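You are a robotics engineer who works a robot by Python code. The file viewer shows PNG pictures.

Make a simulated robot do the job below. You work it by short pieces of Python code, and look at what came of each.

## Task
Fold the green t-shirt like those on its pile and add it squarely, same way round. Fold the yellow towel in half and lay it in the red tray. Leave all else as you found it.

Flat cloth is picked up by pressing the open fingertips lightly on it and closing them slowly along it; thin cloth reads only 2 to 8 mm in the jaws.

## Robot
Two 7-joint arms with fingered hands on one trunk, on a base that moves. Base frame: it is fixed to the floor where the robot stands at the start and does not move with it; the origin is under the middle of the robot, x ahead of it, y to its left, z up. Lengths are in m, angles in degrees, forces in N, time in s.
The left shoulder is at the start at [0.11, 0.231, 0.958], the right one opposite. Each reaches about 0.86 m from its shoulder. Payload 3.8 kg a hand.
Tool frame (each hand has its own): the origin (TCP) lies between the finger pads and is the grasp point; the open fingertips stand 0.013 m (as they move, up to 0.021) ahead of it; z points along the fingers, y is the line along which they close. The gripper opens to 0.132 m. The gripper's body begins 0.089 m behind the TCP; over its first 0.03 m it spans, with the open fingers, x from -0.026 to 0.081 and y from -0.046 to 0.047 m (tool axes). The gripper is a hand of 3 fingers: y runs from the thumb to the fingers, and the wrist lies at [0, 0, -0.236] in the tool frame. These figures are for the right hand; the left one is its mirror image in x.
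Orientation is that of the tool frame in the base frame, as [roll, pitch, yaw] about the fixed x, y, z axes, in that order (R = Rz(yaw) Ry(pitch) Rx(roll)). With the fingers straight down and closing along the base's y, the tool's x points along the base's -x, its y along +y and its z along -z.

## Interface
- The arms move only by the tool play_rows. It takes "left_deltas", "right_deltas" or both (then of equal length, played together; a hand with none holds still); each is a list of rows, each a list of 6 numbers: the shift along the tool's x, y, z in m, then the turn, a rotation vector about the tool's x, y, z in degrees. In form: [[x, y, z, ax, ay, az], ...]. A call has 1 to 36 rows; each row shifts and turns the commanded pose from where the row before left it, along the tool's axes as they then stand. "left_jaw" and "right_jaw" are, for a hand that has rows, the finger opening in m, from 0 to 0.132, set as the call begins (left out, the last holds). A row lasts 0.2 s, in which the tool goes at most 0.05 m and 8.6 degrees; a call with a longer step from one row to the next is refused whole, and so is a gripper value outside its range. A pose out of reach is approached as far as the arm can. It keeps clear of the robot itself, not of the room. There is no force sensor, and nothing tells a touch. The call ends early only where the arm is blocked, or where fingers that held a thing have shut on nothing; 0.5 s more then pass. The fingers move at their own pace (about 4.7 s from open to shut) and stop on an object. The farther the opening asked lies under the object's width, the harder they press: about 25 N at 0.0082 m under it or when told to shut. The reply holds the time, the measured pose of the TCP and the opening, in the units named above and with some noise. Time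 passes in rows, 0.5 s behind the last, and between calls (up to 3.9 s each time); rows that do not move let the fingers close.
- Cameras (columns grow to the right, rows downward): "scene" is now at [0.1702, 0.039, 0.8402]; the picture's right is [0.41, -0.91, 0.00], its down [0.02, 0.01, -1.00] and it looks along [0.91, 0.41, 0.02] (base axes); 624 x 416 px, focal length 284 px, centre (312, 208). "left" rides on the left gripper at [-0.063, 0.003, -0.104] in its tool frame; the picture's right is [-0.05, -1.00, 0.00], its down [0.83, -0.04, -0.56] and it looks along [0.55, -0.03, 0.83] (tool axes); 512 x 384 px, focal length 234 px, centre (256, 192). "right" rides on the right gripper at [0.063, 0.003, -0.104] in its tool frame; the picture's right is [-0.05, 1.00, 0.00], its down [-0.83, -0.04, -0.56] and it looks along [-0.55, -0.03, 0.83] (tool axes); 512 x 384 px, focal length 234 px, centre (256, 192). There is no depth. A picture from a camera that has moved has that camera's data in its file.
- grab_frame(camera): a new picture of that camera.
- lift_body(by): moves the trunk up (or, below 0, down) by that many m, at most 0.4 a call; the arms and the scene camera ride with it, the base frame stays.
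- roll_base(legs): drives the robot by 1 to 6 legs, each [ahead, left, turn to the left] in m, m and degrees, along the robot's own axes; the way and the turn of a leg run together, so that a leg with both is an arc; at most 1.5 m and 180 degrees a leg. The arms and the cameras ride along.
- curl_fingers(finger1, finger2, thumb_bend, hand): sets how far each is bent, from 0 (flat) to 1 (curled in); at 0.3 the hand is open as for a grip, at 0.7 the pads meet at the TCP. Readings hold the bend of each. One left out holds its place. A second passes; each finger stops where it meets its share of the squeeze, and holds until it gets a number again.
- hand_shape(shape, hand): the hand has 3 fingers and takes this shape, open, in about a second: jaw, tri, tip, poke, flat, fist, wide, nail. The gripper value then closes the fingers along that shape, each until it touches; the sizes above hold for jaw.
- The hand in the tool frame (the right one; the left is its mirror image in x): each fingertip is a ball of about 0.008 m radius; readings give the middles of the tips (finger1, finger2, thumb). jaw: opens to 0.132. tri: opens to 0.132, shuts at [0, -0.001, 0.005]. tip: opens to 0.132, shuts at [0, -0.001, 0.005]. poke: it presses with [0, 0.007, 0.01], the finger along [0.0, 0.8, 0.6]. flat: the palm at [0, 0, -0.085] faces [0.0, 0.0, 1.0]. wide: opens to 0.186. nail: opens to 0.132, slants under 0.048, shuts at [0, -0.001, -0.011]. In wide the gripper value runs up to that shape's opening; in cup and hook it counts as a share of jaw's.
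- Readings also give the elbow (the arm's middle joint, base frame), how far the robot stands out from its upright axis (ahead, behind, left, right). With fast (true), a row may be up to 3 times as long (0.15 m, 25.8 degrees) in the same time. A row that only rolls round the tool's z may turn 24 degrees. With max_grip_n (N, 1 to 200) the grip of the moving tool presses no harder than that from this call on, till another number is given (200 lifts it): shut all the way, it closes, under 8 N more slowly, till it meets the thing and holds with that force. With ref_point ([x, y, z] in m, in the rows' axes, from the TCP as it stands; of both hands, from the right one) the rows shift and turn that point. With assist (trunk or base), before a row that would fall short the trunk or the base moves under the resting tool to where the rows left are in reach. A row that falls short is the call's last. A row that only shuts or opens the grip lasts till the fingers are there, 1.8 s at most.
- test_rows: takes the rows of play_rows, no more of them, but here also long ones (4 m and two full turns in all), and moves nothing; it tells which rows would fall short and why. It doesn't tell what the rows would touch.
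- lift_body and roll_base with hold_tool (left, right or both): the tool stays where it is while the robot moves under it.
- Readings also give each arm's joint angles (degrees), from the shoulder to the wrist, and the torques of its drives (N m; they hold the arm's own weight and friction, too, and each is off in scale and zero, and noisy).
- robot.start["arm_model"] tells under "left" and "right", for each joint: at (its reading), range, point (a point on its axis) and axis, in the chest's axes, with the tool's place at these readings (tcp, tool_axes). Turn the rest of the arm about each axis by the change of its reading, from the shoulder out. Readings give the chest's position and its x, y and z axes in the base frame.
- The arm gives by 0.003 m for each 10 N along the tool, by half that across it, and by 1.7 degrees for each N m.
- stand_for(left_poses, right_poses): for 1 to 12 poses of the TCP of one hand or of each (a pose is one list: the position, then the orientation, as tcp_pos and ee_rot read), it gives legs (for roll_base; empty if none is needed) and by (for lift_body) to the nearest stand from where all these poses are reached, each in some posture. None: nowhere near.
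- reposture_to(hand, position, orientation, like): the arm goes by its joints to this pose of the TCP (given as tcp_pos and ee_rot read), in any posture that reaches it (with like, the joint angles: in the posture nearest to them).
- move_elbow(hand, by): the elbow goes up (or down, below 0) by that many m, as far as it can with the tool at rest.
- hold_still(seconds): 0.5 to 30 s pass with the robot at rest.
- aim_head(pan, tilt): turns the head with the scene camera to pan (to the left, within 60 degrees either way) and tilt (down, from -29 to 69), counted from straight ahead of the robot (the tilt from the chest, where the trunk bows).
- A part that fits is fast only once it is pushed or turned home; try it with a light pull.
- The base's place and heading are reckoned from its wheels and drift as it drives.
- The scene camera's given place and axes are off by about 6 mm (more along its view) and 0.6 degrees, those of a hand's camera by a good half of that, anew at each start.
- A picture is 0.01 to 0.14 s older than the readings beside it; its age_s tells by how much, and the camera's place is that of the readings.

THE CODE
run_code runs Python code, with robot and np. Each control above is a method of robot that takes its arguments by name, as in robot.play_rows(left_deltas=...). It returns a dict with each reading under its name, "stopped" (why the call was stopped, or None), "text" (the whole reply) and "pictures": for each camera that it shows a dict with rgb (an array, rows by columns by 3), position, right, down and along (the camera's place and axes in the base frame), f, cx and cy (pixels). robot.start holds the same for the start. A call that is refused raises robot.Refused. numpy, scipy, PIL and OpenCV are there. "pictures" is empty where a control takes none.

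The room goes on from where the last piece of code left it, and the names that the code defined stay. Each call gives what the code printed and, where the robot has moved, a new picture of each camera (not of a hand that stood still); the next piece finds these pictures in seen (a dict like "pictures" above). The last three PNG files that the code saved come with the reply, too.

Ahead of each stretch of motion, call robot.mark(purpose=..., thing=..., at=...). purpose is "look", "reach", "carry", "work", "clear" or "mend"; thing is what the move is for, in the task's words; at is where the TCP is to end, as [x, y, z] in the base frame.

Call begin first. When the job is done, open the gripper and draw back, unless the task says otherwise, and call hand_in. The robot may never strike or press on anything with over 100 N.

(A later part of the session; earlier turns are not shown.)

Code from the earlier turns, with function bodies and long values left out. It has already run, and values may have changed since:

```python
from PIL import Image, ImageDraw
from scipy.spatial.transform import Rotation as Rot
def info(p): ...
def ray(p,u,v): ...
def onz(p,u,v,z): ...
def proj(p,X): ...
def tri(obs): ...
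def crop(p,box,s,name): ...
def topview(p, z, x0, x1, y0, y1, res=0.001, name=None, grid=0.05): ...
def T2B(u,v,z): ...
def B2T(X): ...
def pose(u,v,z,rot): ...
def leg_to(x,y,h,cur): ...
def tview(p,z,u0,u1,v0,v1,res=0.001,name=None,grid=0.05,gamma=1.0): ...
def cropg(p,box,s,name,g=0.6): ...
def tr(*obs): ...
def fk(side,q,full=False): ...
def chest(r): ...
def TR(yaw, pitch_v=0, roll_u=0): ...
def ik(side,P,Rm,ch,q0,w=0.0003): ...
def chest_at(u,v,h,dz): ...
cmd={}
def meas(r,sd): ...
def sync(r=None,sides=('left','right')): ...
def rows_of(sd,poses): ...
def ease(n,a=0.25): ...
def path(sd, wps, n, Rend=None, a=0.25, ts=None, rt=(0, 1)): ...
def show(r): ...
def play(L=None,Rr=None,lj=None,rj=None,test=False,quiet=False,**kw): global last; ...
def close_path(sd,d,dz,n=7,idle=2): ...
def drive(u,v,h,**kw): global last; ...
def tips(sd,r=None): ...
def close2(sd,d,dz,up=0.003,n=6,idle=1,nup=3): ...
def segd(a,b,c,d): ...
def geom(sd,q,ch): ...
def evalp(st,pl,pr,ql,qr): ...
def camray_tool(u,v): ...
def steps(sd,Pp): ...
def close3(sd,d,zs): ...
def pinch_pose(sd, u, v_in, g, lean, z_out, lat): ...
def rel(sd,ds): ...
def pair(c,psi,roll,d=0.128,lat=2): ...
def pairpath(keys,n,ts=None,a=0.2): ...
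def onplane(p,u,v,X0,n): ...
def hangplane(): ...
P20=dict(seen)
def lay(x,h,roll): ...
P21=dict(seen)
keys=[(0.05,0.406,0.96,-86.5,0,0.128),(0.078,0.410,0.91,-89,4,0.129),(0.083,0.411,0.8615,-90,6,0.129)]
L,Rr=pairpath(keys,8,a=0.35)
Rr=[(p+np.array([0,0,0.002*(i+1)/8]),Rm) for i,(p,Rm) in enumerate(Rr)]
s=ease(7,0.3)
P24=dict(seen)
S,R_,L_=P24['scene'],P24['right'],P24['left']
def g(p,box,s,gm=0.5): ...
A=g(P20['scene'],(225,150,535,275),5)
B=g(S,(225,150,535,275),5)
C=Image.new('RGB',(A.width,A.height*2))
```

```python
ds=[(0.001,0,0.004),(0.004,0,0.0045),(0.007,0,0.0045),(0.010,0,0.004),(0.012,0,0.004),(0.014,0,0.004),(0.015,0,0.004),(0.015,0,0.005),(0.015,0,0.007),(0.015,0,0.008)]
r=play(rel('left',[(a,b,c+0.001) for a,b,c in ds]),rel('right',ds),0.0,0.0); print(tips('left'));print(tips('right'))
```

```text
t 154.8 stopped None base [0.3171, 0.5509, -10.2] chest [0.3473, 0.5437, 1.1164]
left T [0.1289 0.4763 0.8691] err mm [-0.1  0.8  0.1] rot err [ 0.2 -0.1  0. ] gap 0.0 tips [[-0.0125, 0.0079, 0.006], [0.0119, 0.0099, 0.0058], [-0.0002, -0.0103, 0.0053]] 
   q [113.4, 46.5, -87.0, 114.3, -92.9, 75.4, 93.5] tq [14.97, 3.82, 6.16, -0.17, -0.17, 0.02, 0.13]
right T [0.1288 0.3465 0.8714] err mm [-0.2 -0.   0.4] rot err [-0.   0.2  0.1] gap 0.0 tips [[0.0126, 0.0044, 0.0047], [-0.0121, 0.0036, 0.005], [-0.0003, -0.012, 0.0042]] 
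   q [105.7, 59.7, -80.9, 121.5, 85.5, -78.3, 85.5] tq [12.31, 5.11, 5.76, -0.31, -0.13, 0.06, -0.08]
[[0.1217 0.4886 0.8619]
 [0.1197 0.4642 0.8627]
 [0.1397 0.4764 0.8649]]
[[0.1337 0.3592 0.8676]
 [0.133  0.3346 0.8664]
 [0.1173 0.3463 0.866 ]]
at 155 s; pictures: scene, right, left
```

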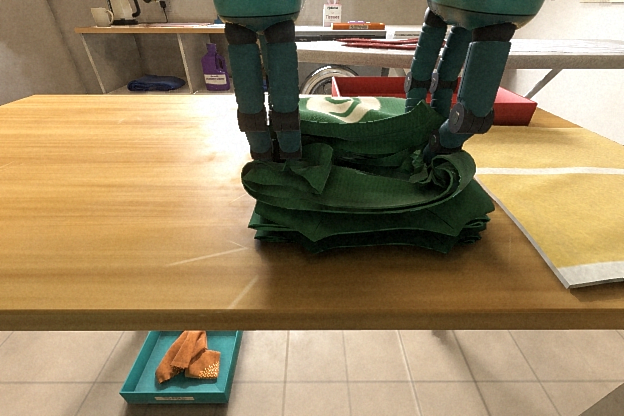

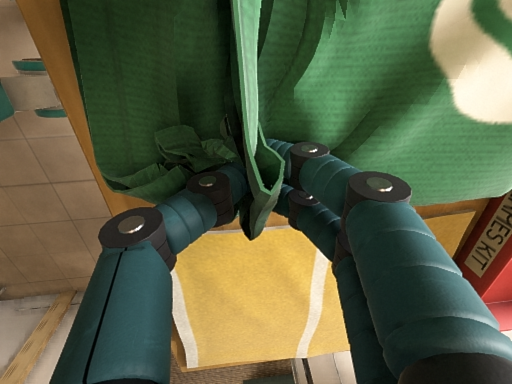

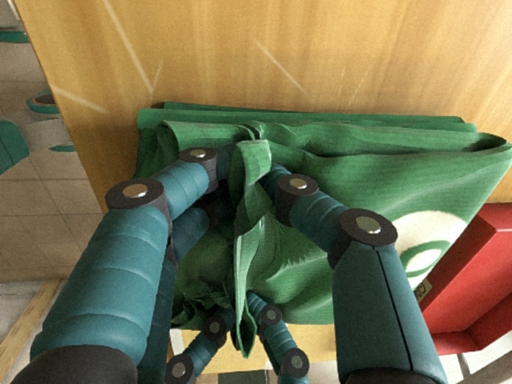

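```python
L=path('left',[(0.133,0.4755,0.91)],5,a=0.35); Rr=path('right',[(0.133,0.3465,0.912)],5,a=0.35)
r=play(L,Rr,quiet=True)
```

```text
at 156 s; pictures: scene, right, left
```

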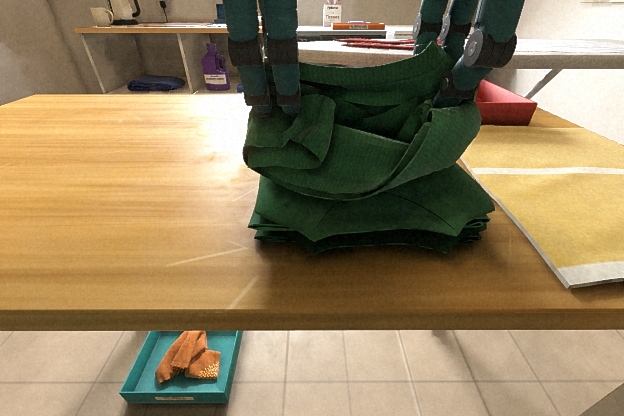

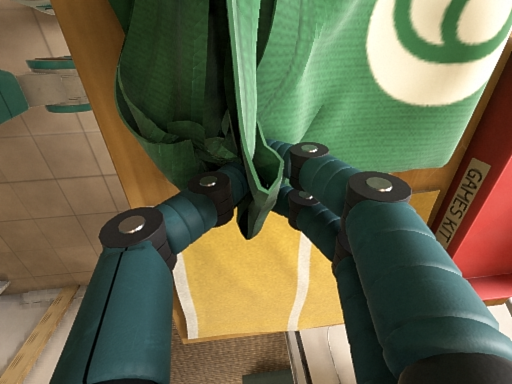

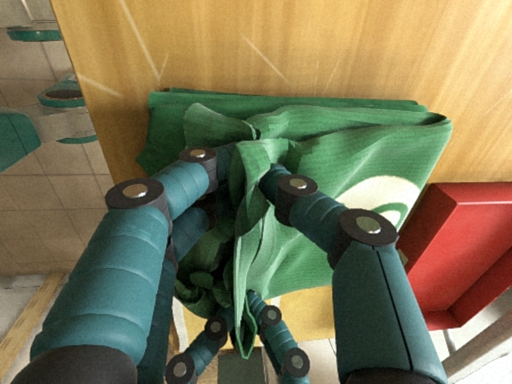

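```python
L=path('left',[(0.124,0.4755,0.867)],5,a=0.35); Rr=path('right',[(0.124,0.3465,0.869)],5,a=0.35)
r=play(L,Rr,quiet=True)
ds=[(0,0,0),(0,0,0),(0,0,0),(-0.002,0,0),(-0.005,0,-0.001),(-0.008,0,-0.001),(-0.011,0,-0.001),(-0.013,0,0),(-0.013,0,0.005),(-0.012,0,0.011),(-0.012,0,0.013)]
r=play(rel('left',ds),rel('right',ds),0.028,0.028); print(tips('left'));print(tips('right'))
```

```text
t 165.2 stopped None base [0.3171, 0.5509, -10.2] chest [0.3471, 0.5439, 1.1175]
left T [0.112  0.4759 0.8794] err mm [-0.   0.4 -0.6] rot err [0.2 0.  0. ] gap 0.0204 tips [[-0.0126, 0.0173, 0.0055], [0.0123, 0.0175, 0.0047], [0.0002, -0.0178, 0.004]] 
   q [114.4, 47.0, -86.3, 117.6, -92.2, 76.2, 96.4] tq [15.27, 4.3, 6.27, 0.1, -0.08, 0.04, 0.1]
right T [0.1119 0.3467 0.882 ] err mm [-0.1  0.2  0. ] rot err [-0.   0.1  0. ] gap 0.0288 tips [[0.0122, 0.0208, 0.0056], [-0.0121, 0.0214, 0.0047], [-0.0006, -0.0233, 0.004]] 
   q [106.5, 60.5, -80.3, 125.1, 86.1, -79.1, 88.4] tq [11.96, 4.69, 6.05, -0.55, -0.02, 0.06, -0.1]
[[0.0954 0.4883 0.8717]
 [0.0951 0.4634 0.8733]
 [0.1301 0.4757 0.8773]]
[[0.1331 0.359  0.879 ]
 [0.1336 0.3347 0.8791]
 [0.0891 0.3463 0.8756]]
at 165 s; pictures: scene, right, left
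```

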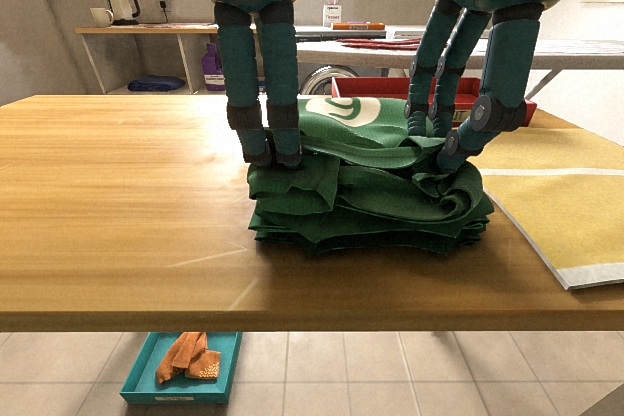

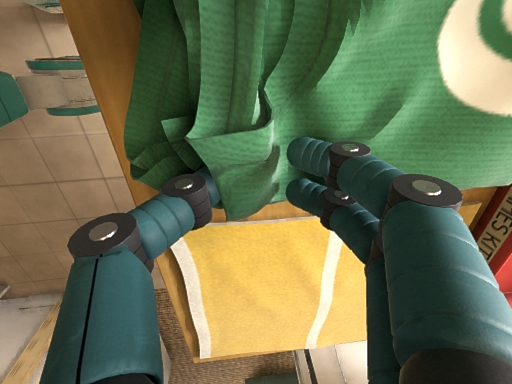

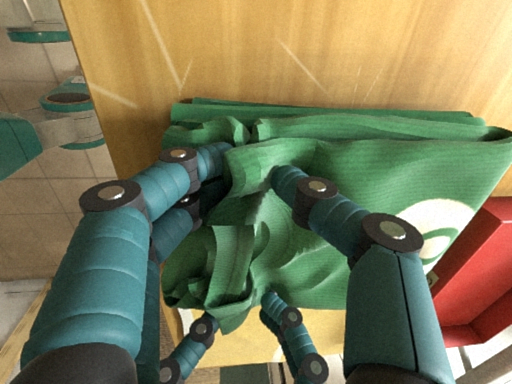

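```python
P25=dict(seen); S,R_,L_=P25['scene'],P25['right'],P25['left']
cropg(R_,(110,20,360,250),5,'a.png',0.6); cropg(L_,(140,90,380,350),5,'b.png',0.6); cropg(S,(230,90,510,265),6,'c.png',0.45)
```

```text
at 165 s; pictures: a.png, b.png, c.png
```

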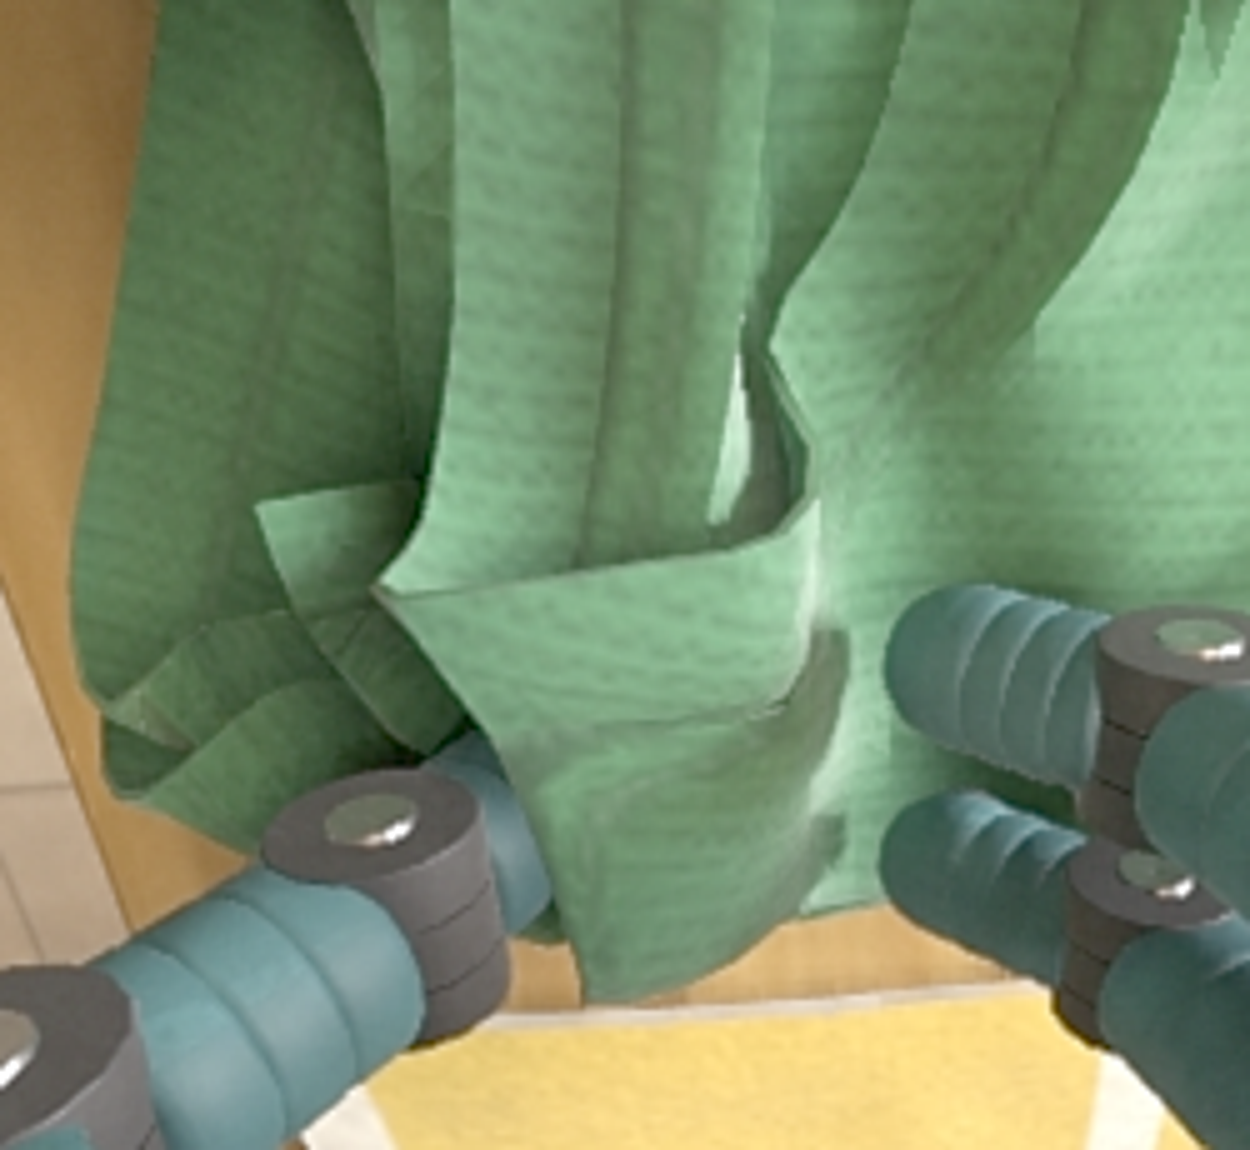

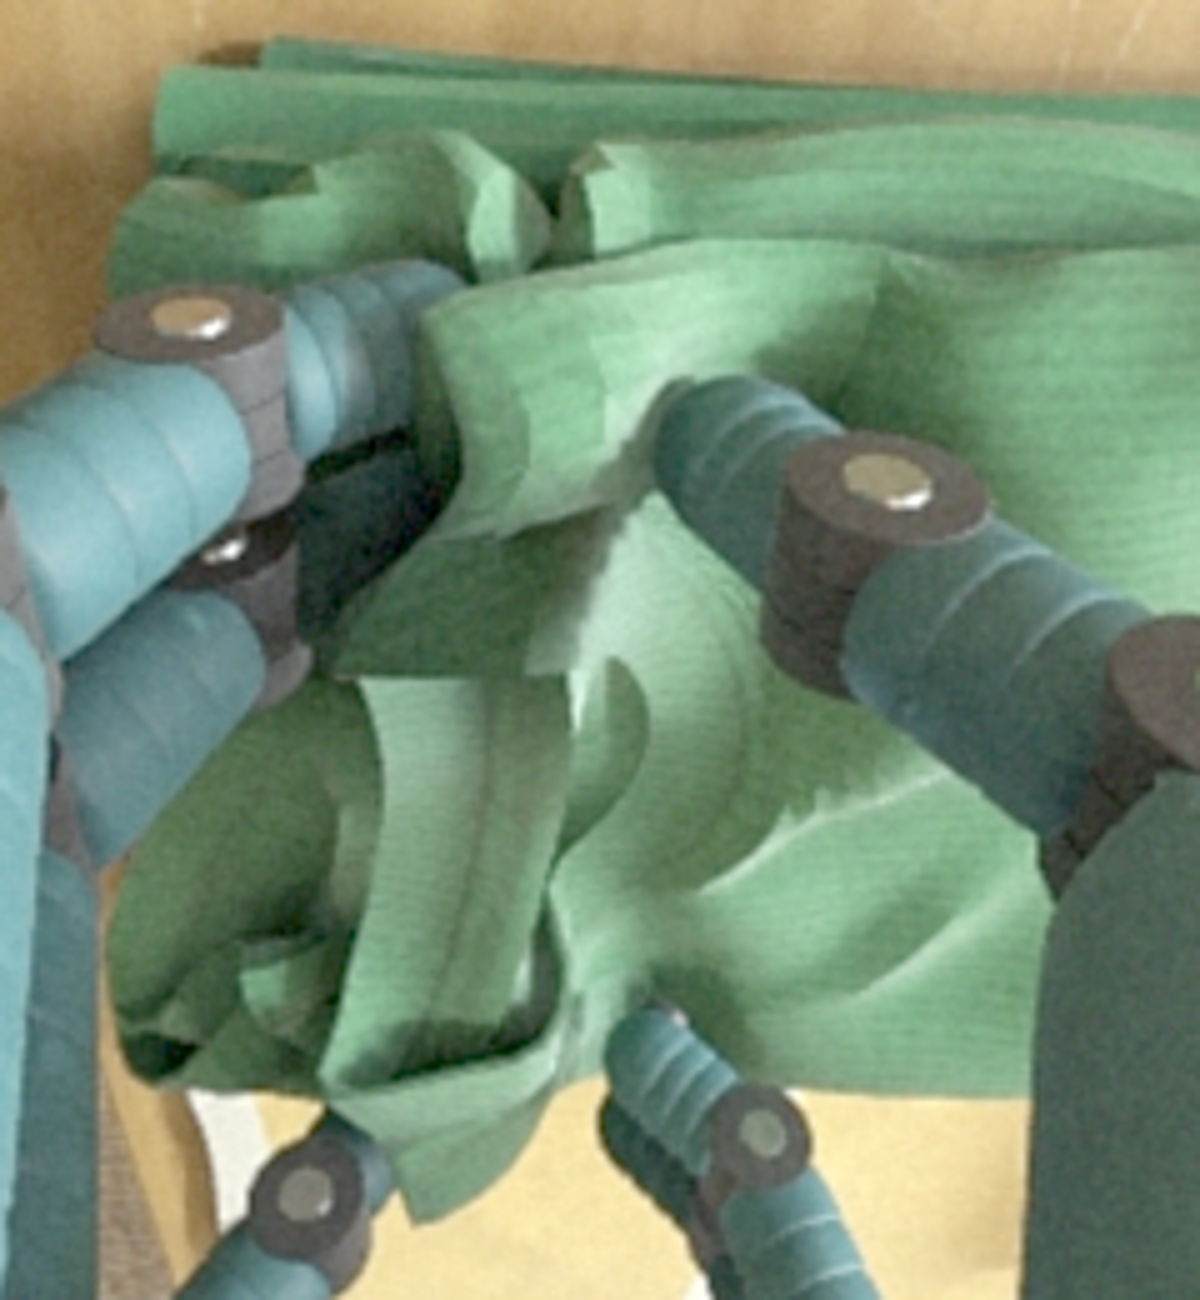

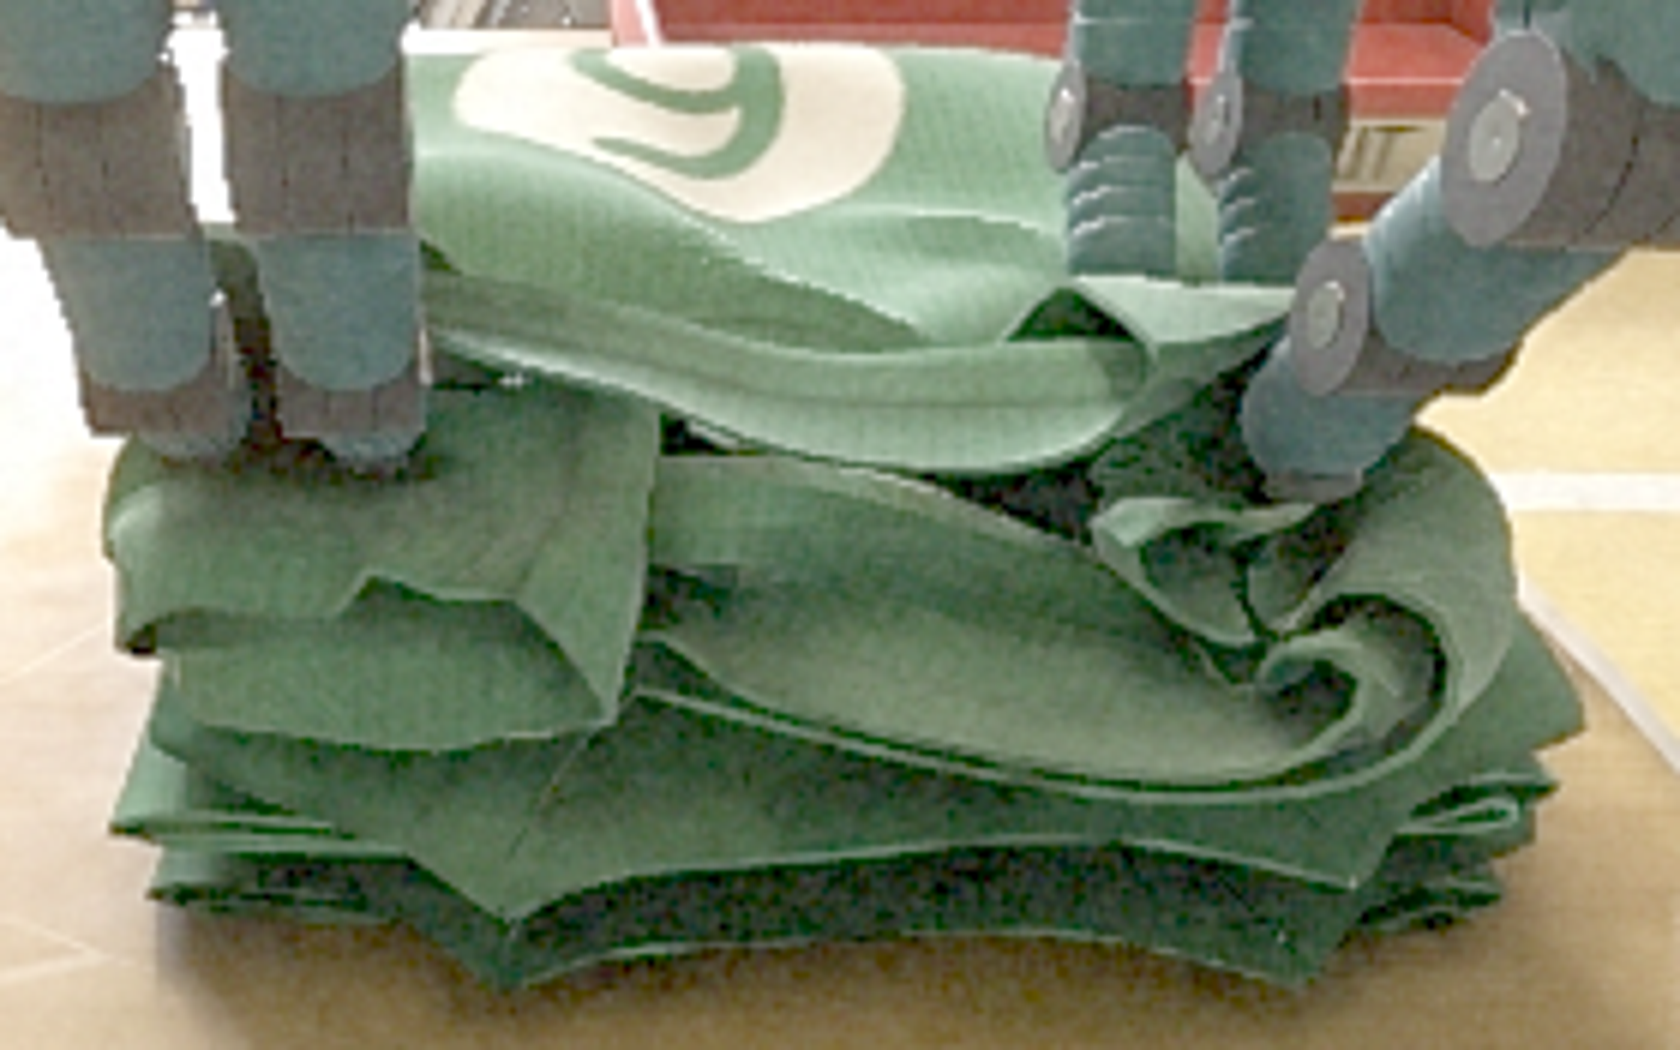

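```python
dl=[(0,0,0.003),(-0.001,0,0.004),(-0.002,0,0.004),(-0.002,0,0.004),(-0.002,0,0.004),(-0.002,0,0.004),(-0.002,0,0.004)]
dr=[(0,0,0.0),(-0.001,0,0.001),(-0.002,0,0.001),(-0.003,0,0.001),(-0.003,0,0.001),(-0.003,0,0.001),(-0.003,0,0.001)]
r=play(rel('left',dl),rel('right',dr),0.0,0.0,quiet=True); print(r['left_fingertips'],r['right_fingertips'])
L=path('left',[(0.114,0.4755,0.915)],4,a=0.35); Rr=path('right',[(0.114,0.3465,0.915)],4,a=0.35)
r=play(L,Rr)
```

```text
[[-0.011, 0.0078, 0.0048], [0.0122, 0.0077, 0.0033], [-0.0004, -0.0063, 0.0002]] [[0.0117, 0.0068, 0.0065], [-0.0128, 0.0051, 0.0076], [0.0001, -0.0106, 0.0051]]
t 168.5 stopped None base [0.3171, 0.5509, -10.2] chest [0.3471, 0.5439, 1.1175]
left T [0.114  0.4762 0.9151] err mm [-0.   0.7  0.1] rot err [ 0.1 -0.1  0. ] gap 0.0073 tips [[-0.011, 0.0078, 0.0048], [0.0122, 0.0077, 0.0033], [-0.0004, -0.0063, 0.0002]] 
   q [117.2, 48.5, -83.3, 117.3, -87.5, 78.9, 94.8] tq [15.1, 3.17, 6.23, -0.39, -0.1, 0.07, 0.13]
right T [0.1141 0.3468 0.9142] err mm [ 0.1  0.3 -0.8] rot err [-0.   0.1  0. ] gap 0.0 tips [[0.0119, 0.0066, 0.0049], [-0.012, 0.0037, 0.0076], [-0.0003, -0.0093, 0.005]] 
   q [109.3, 61.7, -77.5, 124.6, 90.9, -81.7, 87.1] tq [12.62, 4.2, 6.05, -0.87, 0.09, -0.03, -0.1]
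at 169 s; pictures: scene, right, left
```

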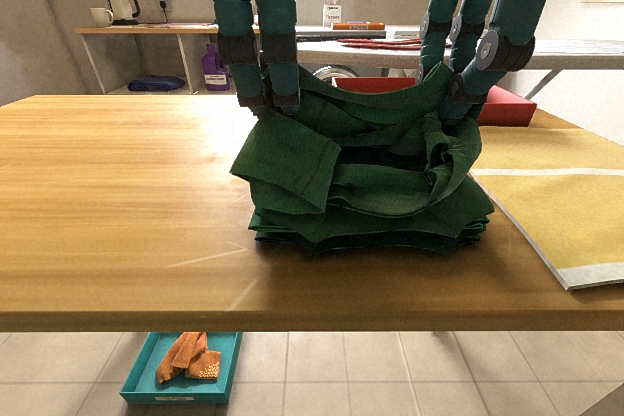

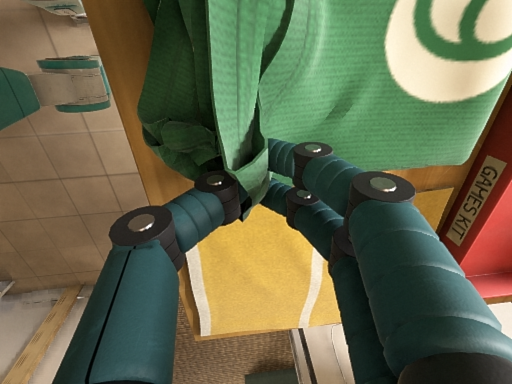

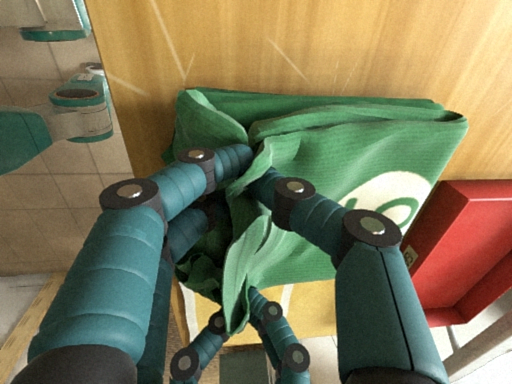

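```python
P26=dict(seen); S,R_,L_=P26['scene'],P26['right'],P26['left']
cropg(R_,(110,20,360,250),5,'a.png',0.55); cropg(L_,(140,70,380,350),5,'b.png',0.55); cropg(S,(215,45,510,265),5,'c.png',0.42)
```

```text
at 169 s; pictures: a.png, b.png, c.png
```

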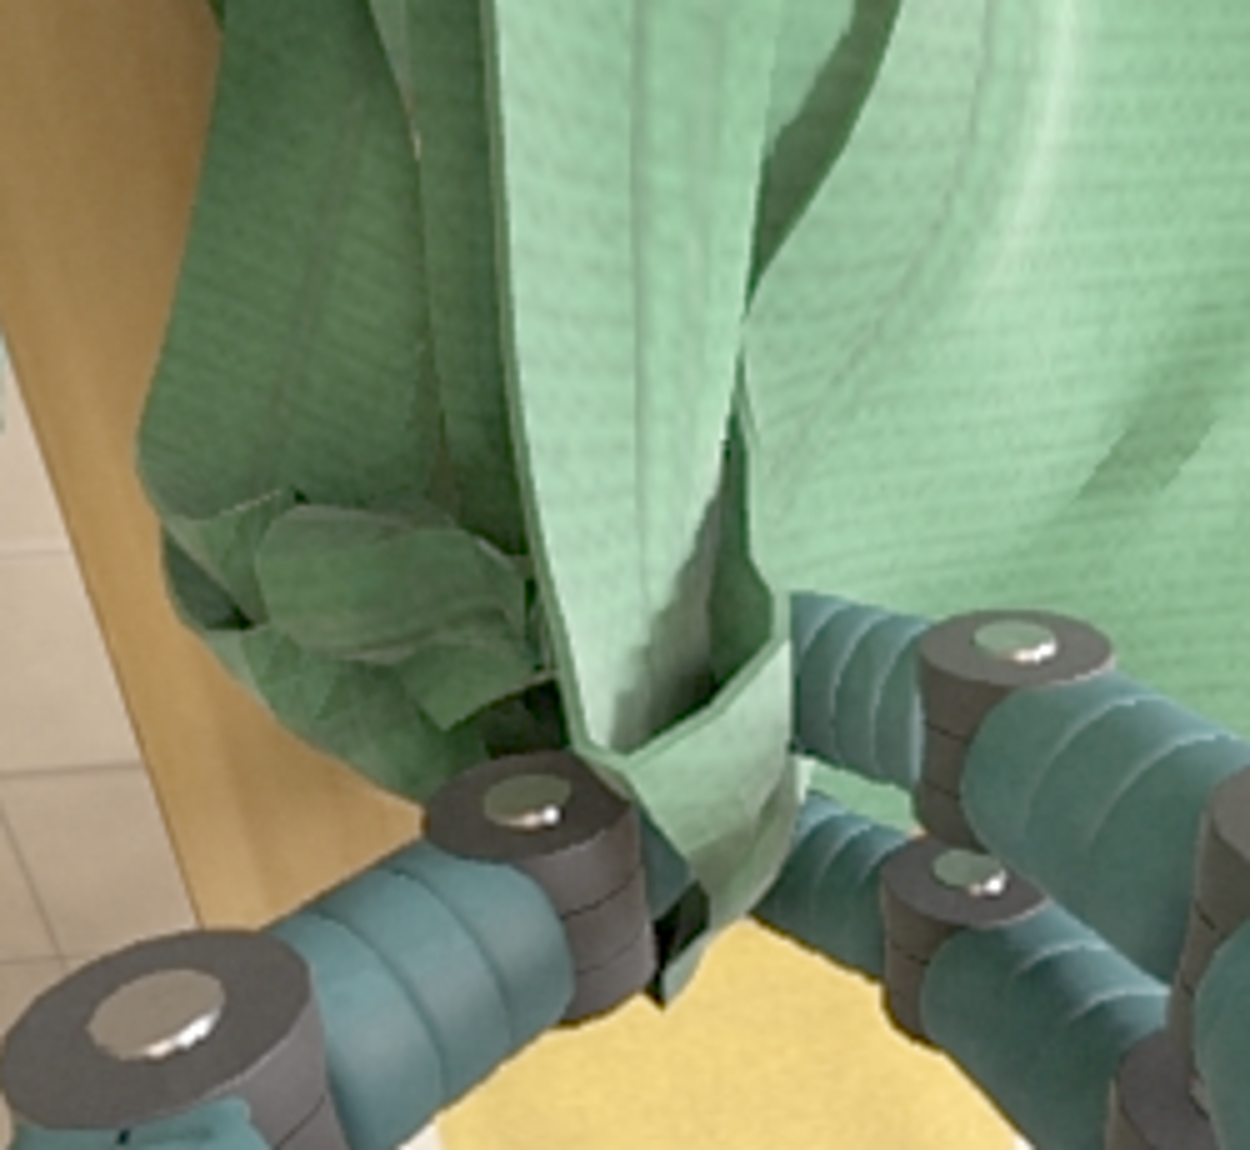

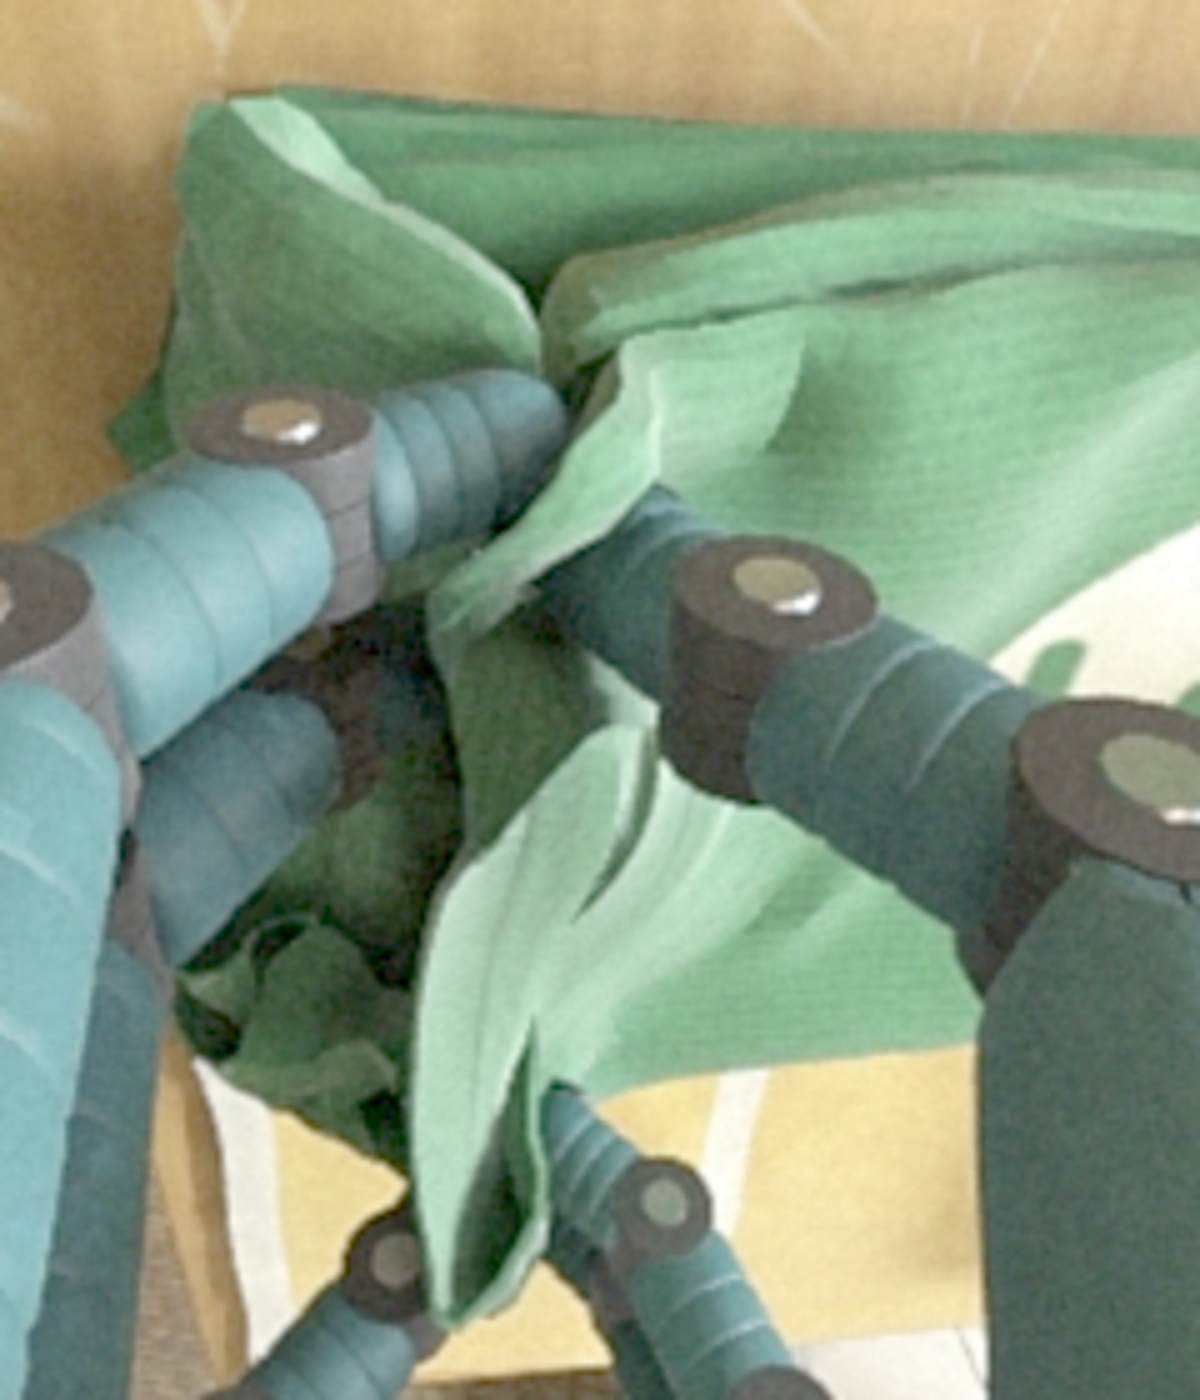

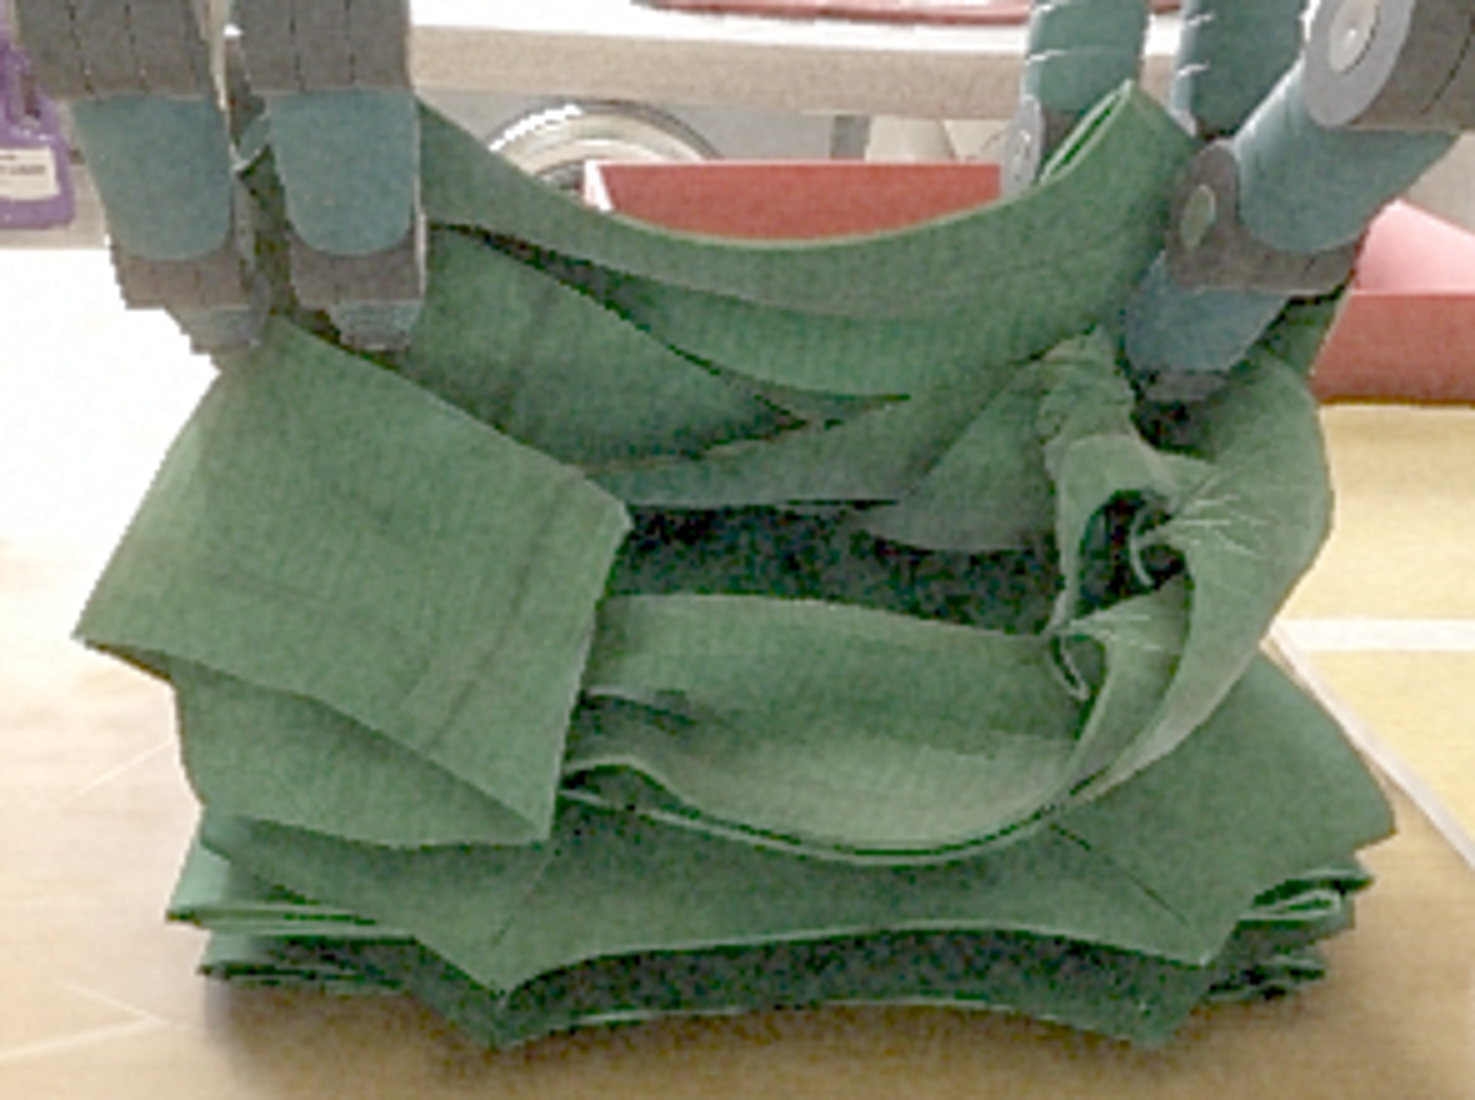

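```python
print('fold',B2T(onz(L_,467,122,0.86)),B2T(onz(R_,462,163,0.86)))
L=path('left',[(0.124,0.4755,0.89),(0.128,0.4755,0.864)],6,TR(-90,-7,-2),a=0.3); Rr=path('right',[(0.124,0.3465,0.89),(0.128,0.3465,0.866)],6,TR(90,-7,2),a=0.3)
print(np.degrees((Rot.from_matrix(L[-1][1])*Rot.from_matrix(cmd['left'][1]).inv()).magnitude()),np.degrees((Rot.from_matrix(Rr[-1][1])*Rot.from_matrix(cmd['right'][1]).inv()).magnitude()))
r=play(L,Rr,quiet=True)
r=play(rel('left',[(0,0,0)]),rel('right',[(0,0,0)]),0.014,0.014); print(tips('left'));print(tips('right'))
```

```text
fold [0.2763 0.4925 0.86  ] [0.2892 0.3136 0.86  ]
1.025239491016353 1.0252394910163547
t 172.0 stopped None base [0.3171, 0.5509, -10.2] chest [0.3466, 0.544, 1.1185]
left T [0.1276 0.4759 0.8643] err mm [-0.4  0.4  0.3] rot err [0.3 0.1 0.2] gap 0.0162 tips [[-0.0127, 0.0156, 0.0049], [0.0122, 0.0158, 0.0042], [-0.0003, -0.0188, 0.005]] 
   q [112.9, 46.1, -87.9, 114.9, -94.7, 74.8, 94.7] tq [14.23, 3.57, 5.58, 0.11, 0.09, 0.0, 0.09]
right T [0.1274 0.3467 0.8667] err mm [-0.6  0.2  0.7] rot err [ 0.1 -0.1 -0. ] gap 0.0148 tips [[0.0122, 0.0114, 0.0029], [-0.0119, 0.0121, 0.0035], [0.0001, -0.0114, 0.0021]] 
   q [105.2, 59.6, -82.0, 122.6, 83.0, -77.3, 86.9] tq [11.23, 4.18, 5.47, -0.29, -0.07, 0.06, -0.07]
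[[0.1127 0.4884 0.8572]
 [0.1124 0.4635 0.8586]
 [0.1469 0.4761 0.8616]]
[[0.139  0.359  0.8657]
 [0.1399 0.335  0.8643]
 [0.1163 0.3469 0.8632]]
at 172 s; pictures: scene, right, left
```

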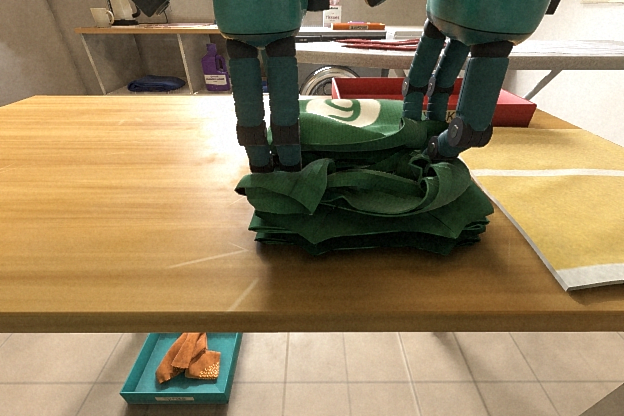

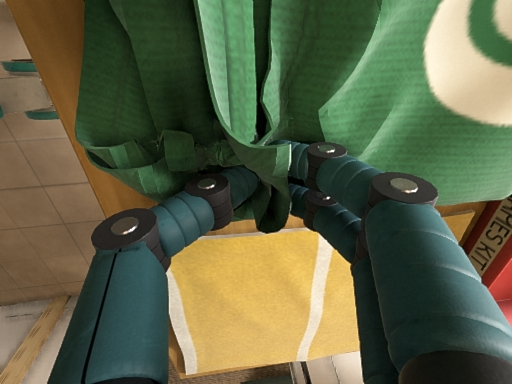

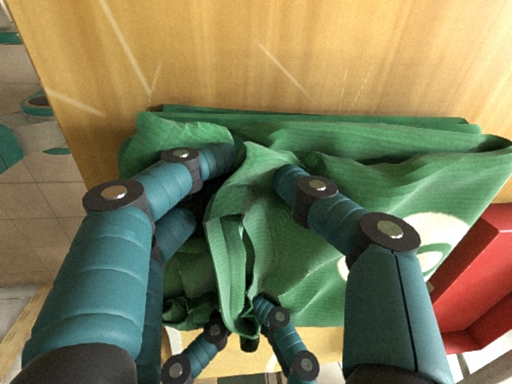

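```python
L=path('left',[(0.1265,0.4755,0.8600),(0.110,0.4755,0.8605)],8,TR(-90,-5,-2),a=0.05,ts=[0,.15,1])
Rr=path('right',[(0.1265,0.3465,0.8615),(0.110,0.3455,0.8620)],8,TR(90,-5,2),a=0.05,ts=[0,.15,1])
r=play(L,Rr,0.052,0.052); print(tips('left'));print(tips('right'))
```

```text
t 174.7 stopped None base [0.3171, 0.5509, -10.2] chest [0.3466, 0.544, 1.1185]
left T [0.1102 0.4761 0.8607] err mm [0.2 0.6 0.2] rot err [0.1 0.1 0. ] gap 0.0272 tips [[-0.0123, 0.0164, 0.0034], [0.0118, 0.0172, 0.0043], [0.0004, -0.0213, 0.003]] 
   q [112.2, 46.1, -87.5, 116.7, -93.6, 74.8, 95.8] tq [13.99, 2.98, 5.52, 0.27, 0.11, 0.0, 0.11]
right T [0.1102 0.3461 0.8631] err mm [0.2 0.6 1.1] rot err [ 0.1 -0.4  0.1] gap 0.0249 tips [[0.0125, 0.0205, 0.0046], [-0.0119, 0.0202, 0.0041], [-0.0002, -0.0162, 0.0031]] 
   q [104.5, 59.9, -81.8, 124.8, 83.8, -77.5, 88.3] tq [10.15, 4.14, 4.57, 0.36, 0.49, 0.06, -0.12]
[[0.0942 0.4883 0.8555]
 [0.0934 0.4642 0.8553]
 [0.1317 0.4756 0.8595]]
[[0.131  0.3588 0.8609]
 [0.1308 0.3344 0.8605]
 [0.0944 0.346  0.8585]]
at 175 s; pictures: scene, right, left
```

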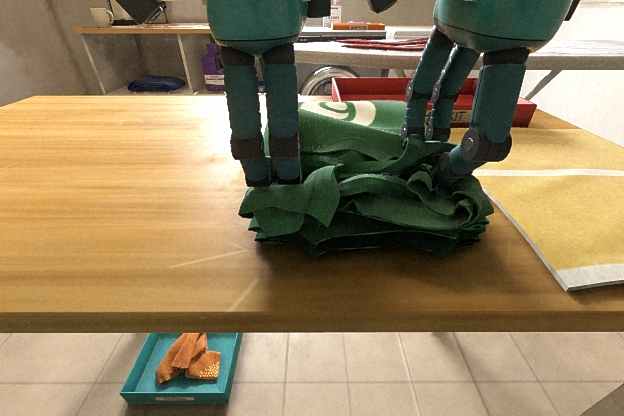

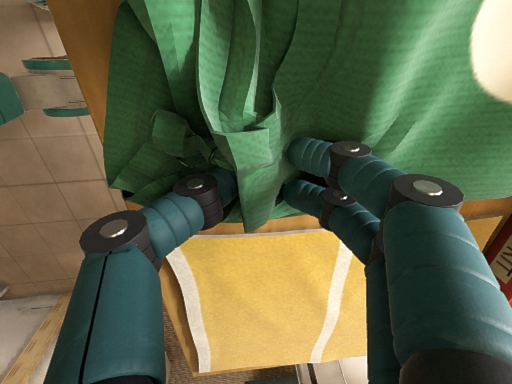

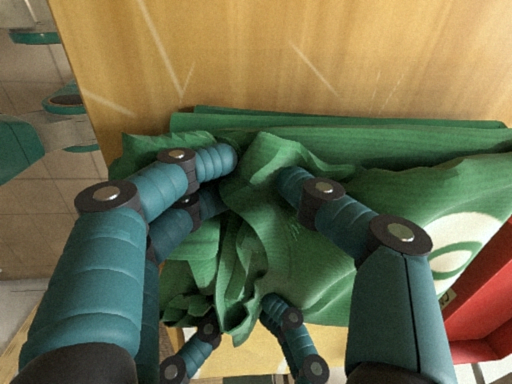

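```python
r=play(rel('left',[(0,0,-0.001)]*5),rel('right',[(0,0,0)]*5)); print(tips('left'));print(tips('right'))
```

```text
t 179.8 stopped None base [0.3171, 0.5509, -10.2] chest [0.3465, 0.5441, 1.1185]
left T [0.1102 0.476  0.8606] err mm [0.2 0.5 1.1] rot err [ 0.1  0.1 -0.1] gap 0.0252 tips [[-0.0118, 0.0159, 0.004], [0.0118, 0.0172, 0.0043], [0.0003, -0.0229, 0.0048]] 
   q [112.2, 46.1, -87.5, 116.7, -93.6, 74.9, 95.8] tq [13.55, 3.21, 4.97, 0.54, 0.15, -0.12, 0.09]
right T [0.11   0.3461 0.8632] err mm [0.  0.6 1.2] rot err [ 0.1 -0.4  0. ] gap 0.0246 tips [[0.0125, 0.0205, 0.0046], [-0.0128, 0.02, 0.005], [0.0004, -0.0179, 0.0041]] 
   q [104.5, 59.9, -81.8, 124.8, 83.8, -77.6, 88.4] tq [10.31, 3.92, 4.38, 0.19, 0.43, 0.05, -0.11]
[[0.0947 0.4877 0.8549]
 [0.0933 0.4641 0.8552]
 [0.1334 0.4755 0.8578]]
[[0.1308 0.3587 0.861 ]
 [0.1305 0.3335 0.8596]
 [0.0926 0.3466 0.8575]]
at 180 s; pictures: scene
```

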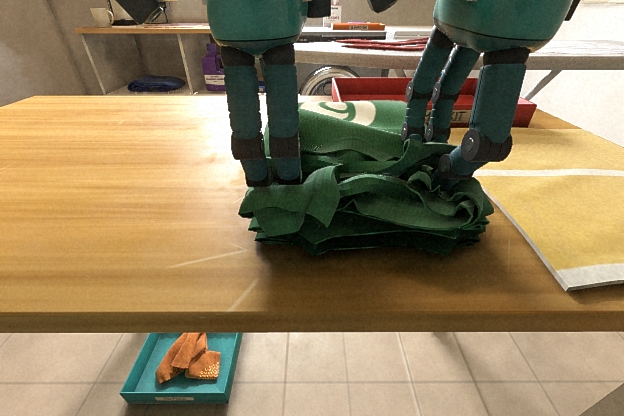

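```python
L=path('left',[(0.103,0.4755,0.872),(0.085,0.4755,0.895),(0.085,0.48,0.96)],11,TR(-90,0,-2),a=0.2,ts=[0,.3,.6,1])
Rr=path('right',[(0.103,0.3455,0.874),(0.085,0.3455,0.897),(0.085,0.34,0.96)],11,TR(90,0,2),a=0.2,ts=[0,.3,.6,1])
r=play(L,Rr,0.045,0.045)
```

```text
t 186.5 stopped None base [0.3171, 0.5509, -10.2] chest [0.3468, 0.5439, 1.1181]
left T [0.0846 0.4803 0.9594] err mm [-0.4  0.3 -0.6] rot err [-0.  -0.  -0.1] gap 0.0447 tips [[-0.0121, 0.0294, 0.0051], [0.0122, 0.0288, 0.0055], [-0.0003, -0.0307, 0.0052]] 
   q [120.5, 50.9, -79.3, 117.6, -75.7, 82.3, 92.6] tq [14.67, 3.85, 5.81, -1.09, -0.07, 0.03, 0.06]
right T [0.0848 0.3398 0.96  ] err mm [-0.2 -0.2  0. ] rot err [ 0.  -0.2  0.2] gap 0.0452 tips [[0.0124, 0.0307, 0.0053], [-0.0125, 0.0304, 0.0045], [0.0002, -0.0332, 0.0039]] 
   q [112.9, 64.4, -73.1, 124.9, 103.3, -86.2, 85.2] tq [11.67, 3.72, 5.58, -1.72, 0.06, -0.01, -0.16]
at 186 s; pictures: scene, right, left
```

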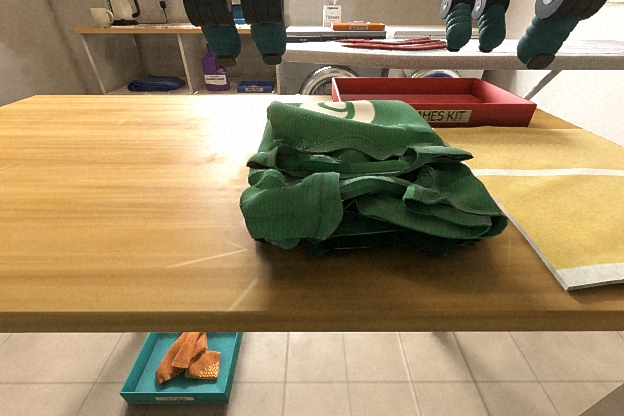

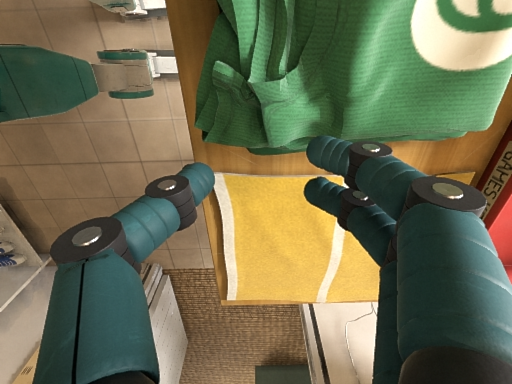

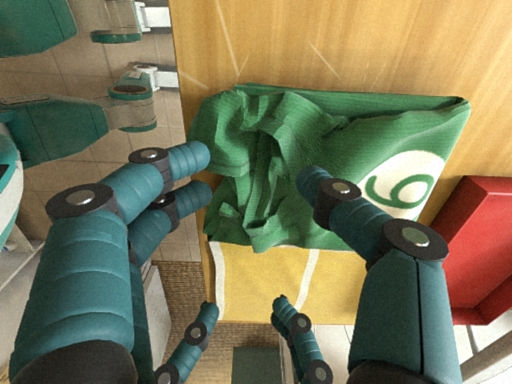

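```python
P27=dict(seen); S,R_,L_=P27['scene'],P27['right'],P27['left']
tview(L_,0.862,-0.02,0.36,0.22,0.58,0.0004,'a.png',gamma=0.7); tview(R_,0.862,-0.02,0.36,0.22,0.58,0.0004,'b.png',gamma=0.7); cropg(S,(225,85,525,265),5,'c.png',0.5)
```

```text
at 186 s; pictures: a.png, b.png, c.png
```

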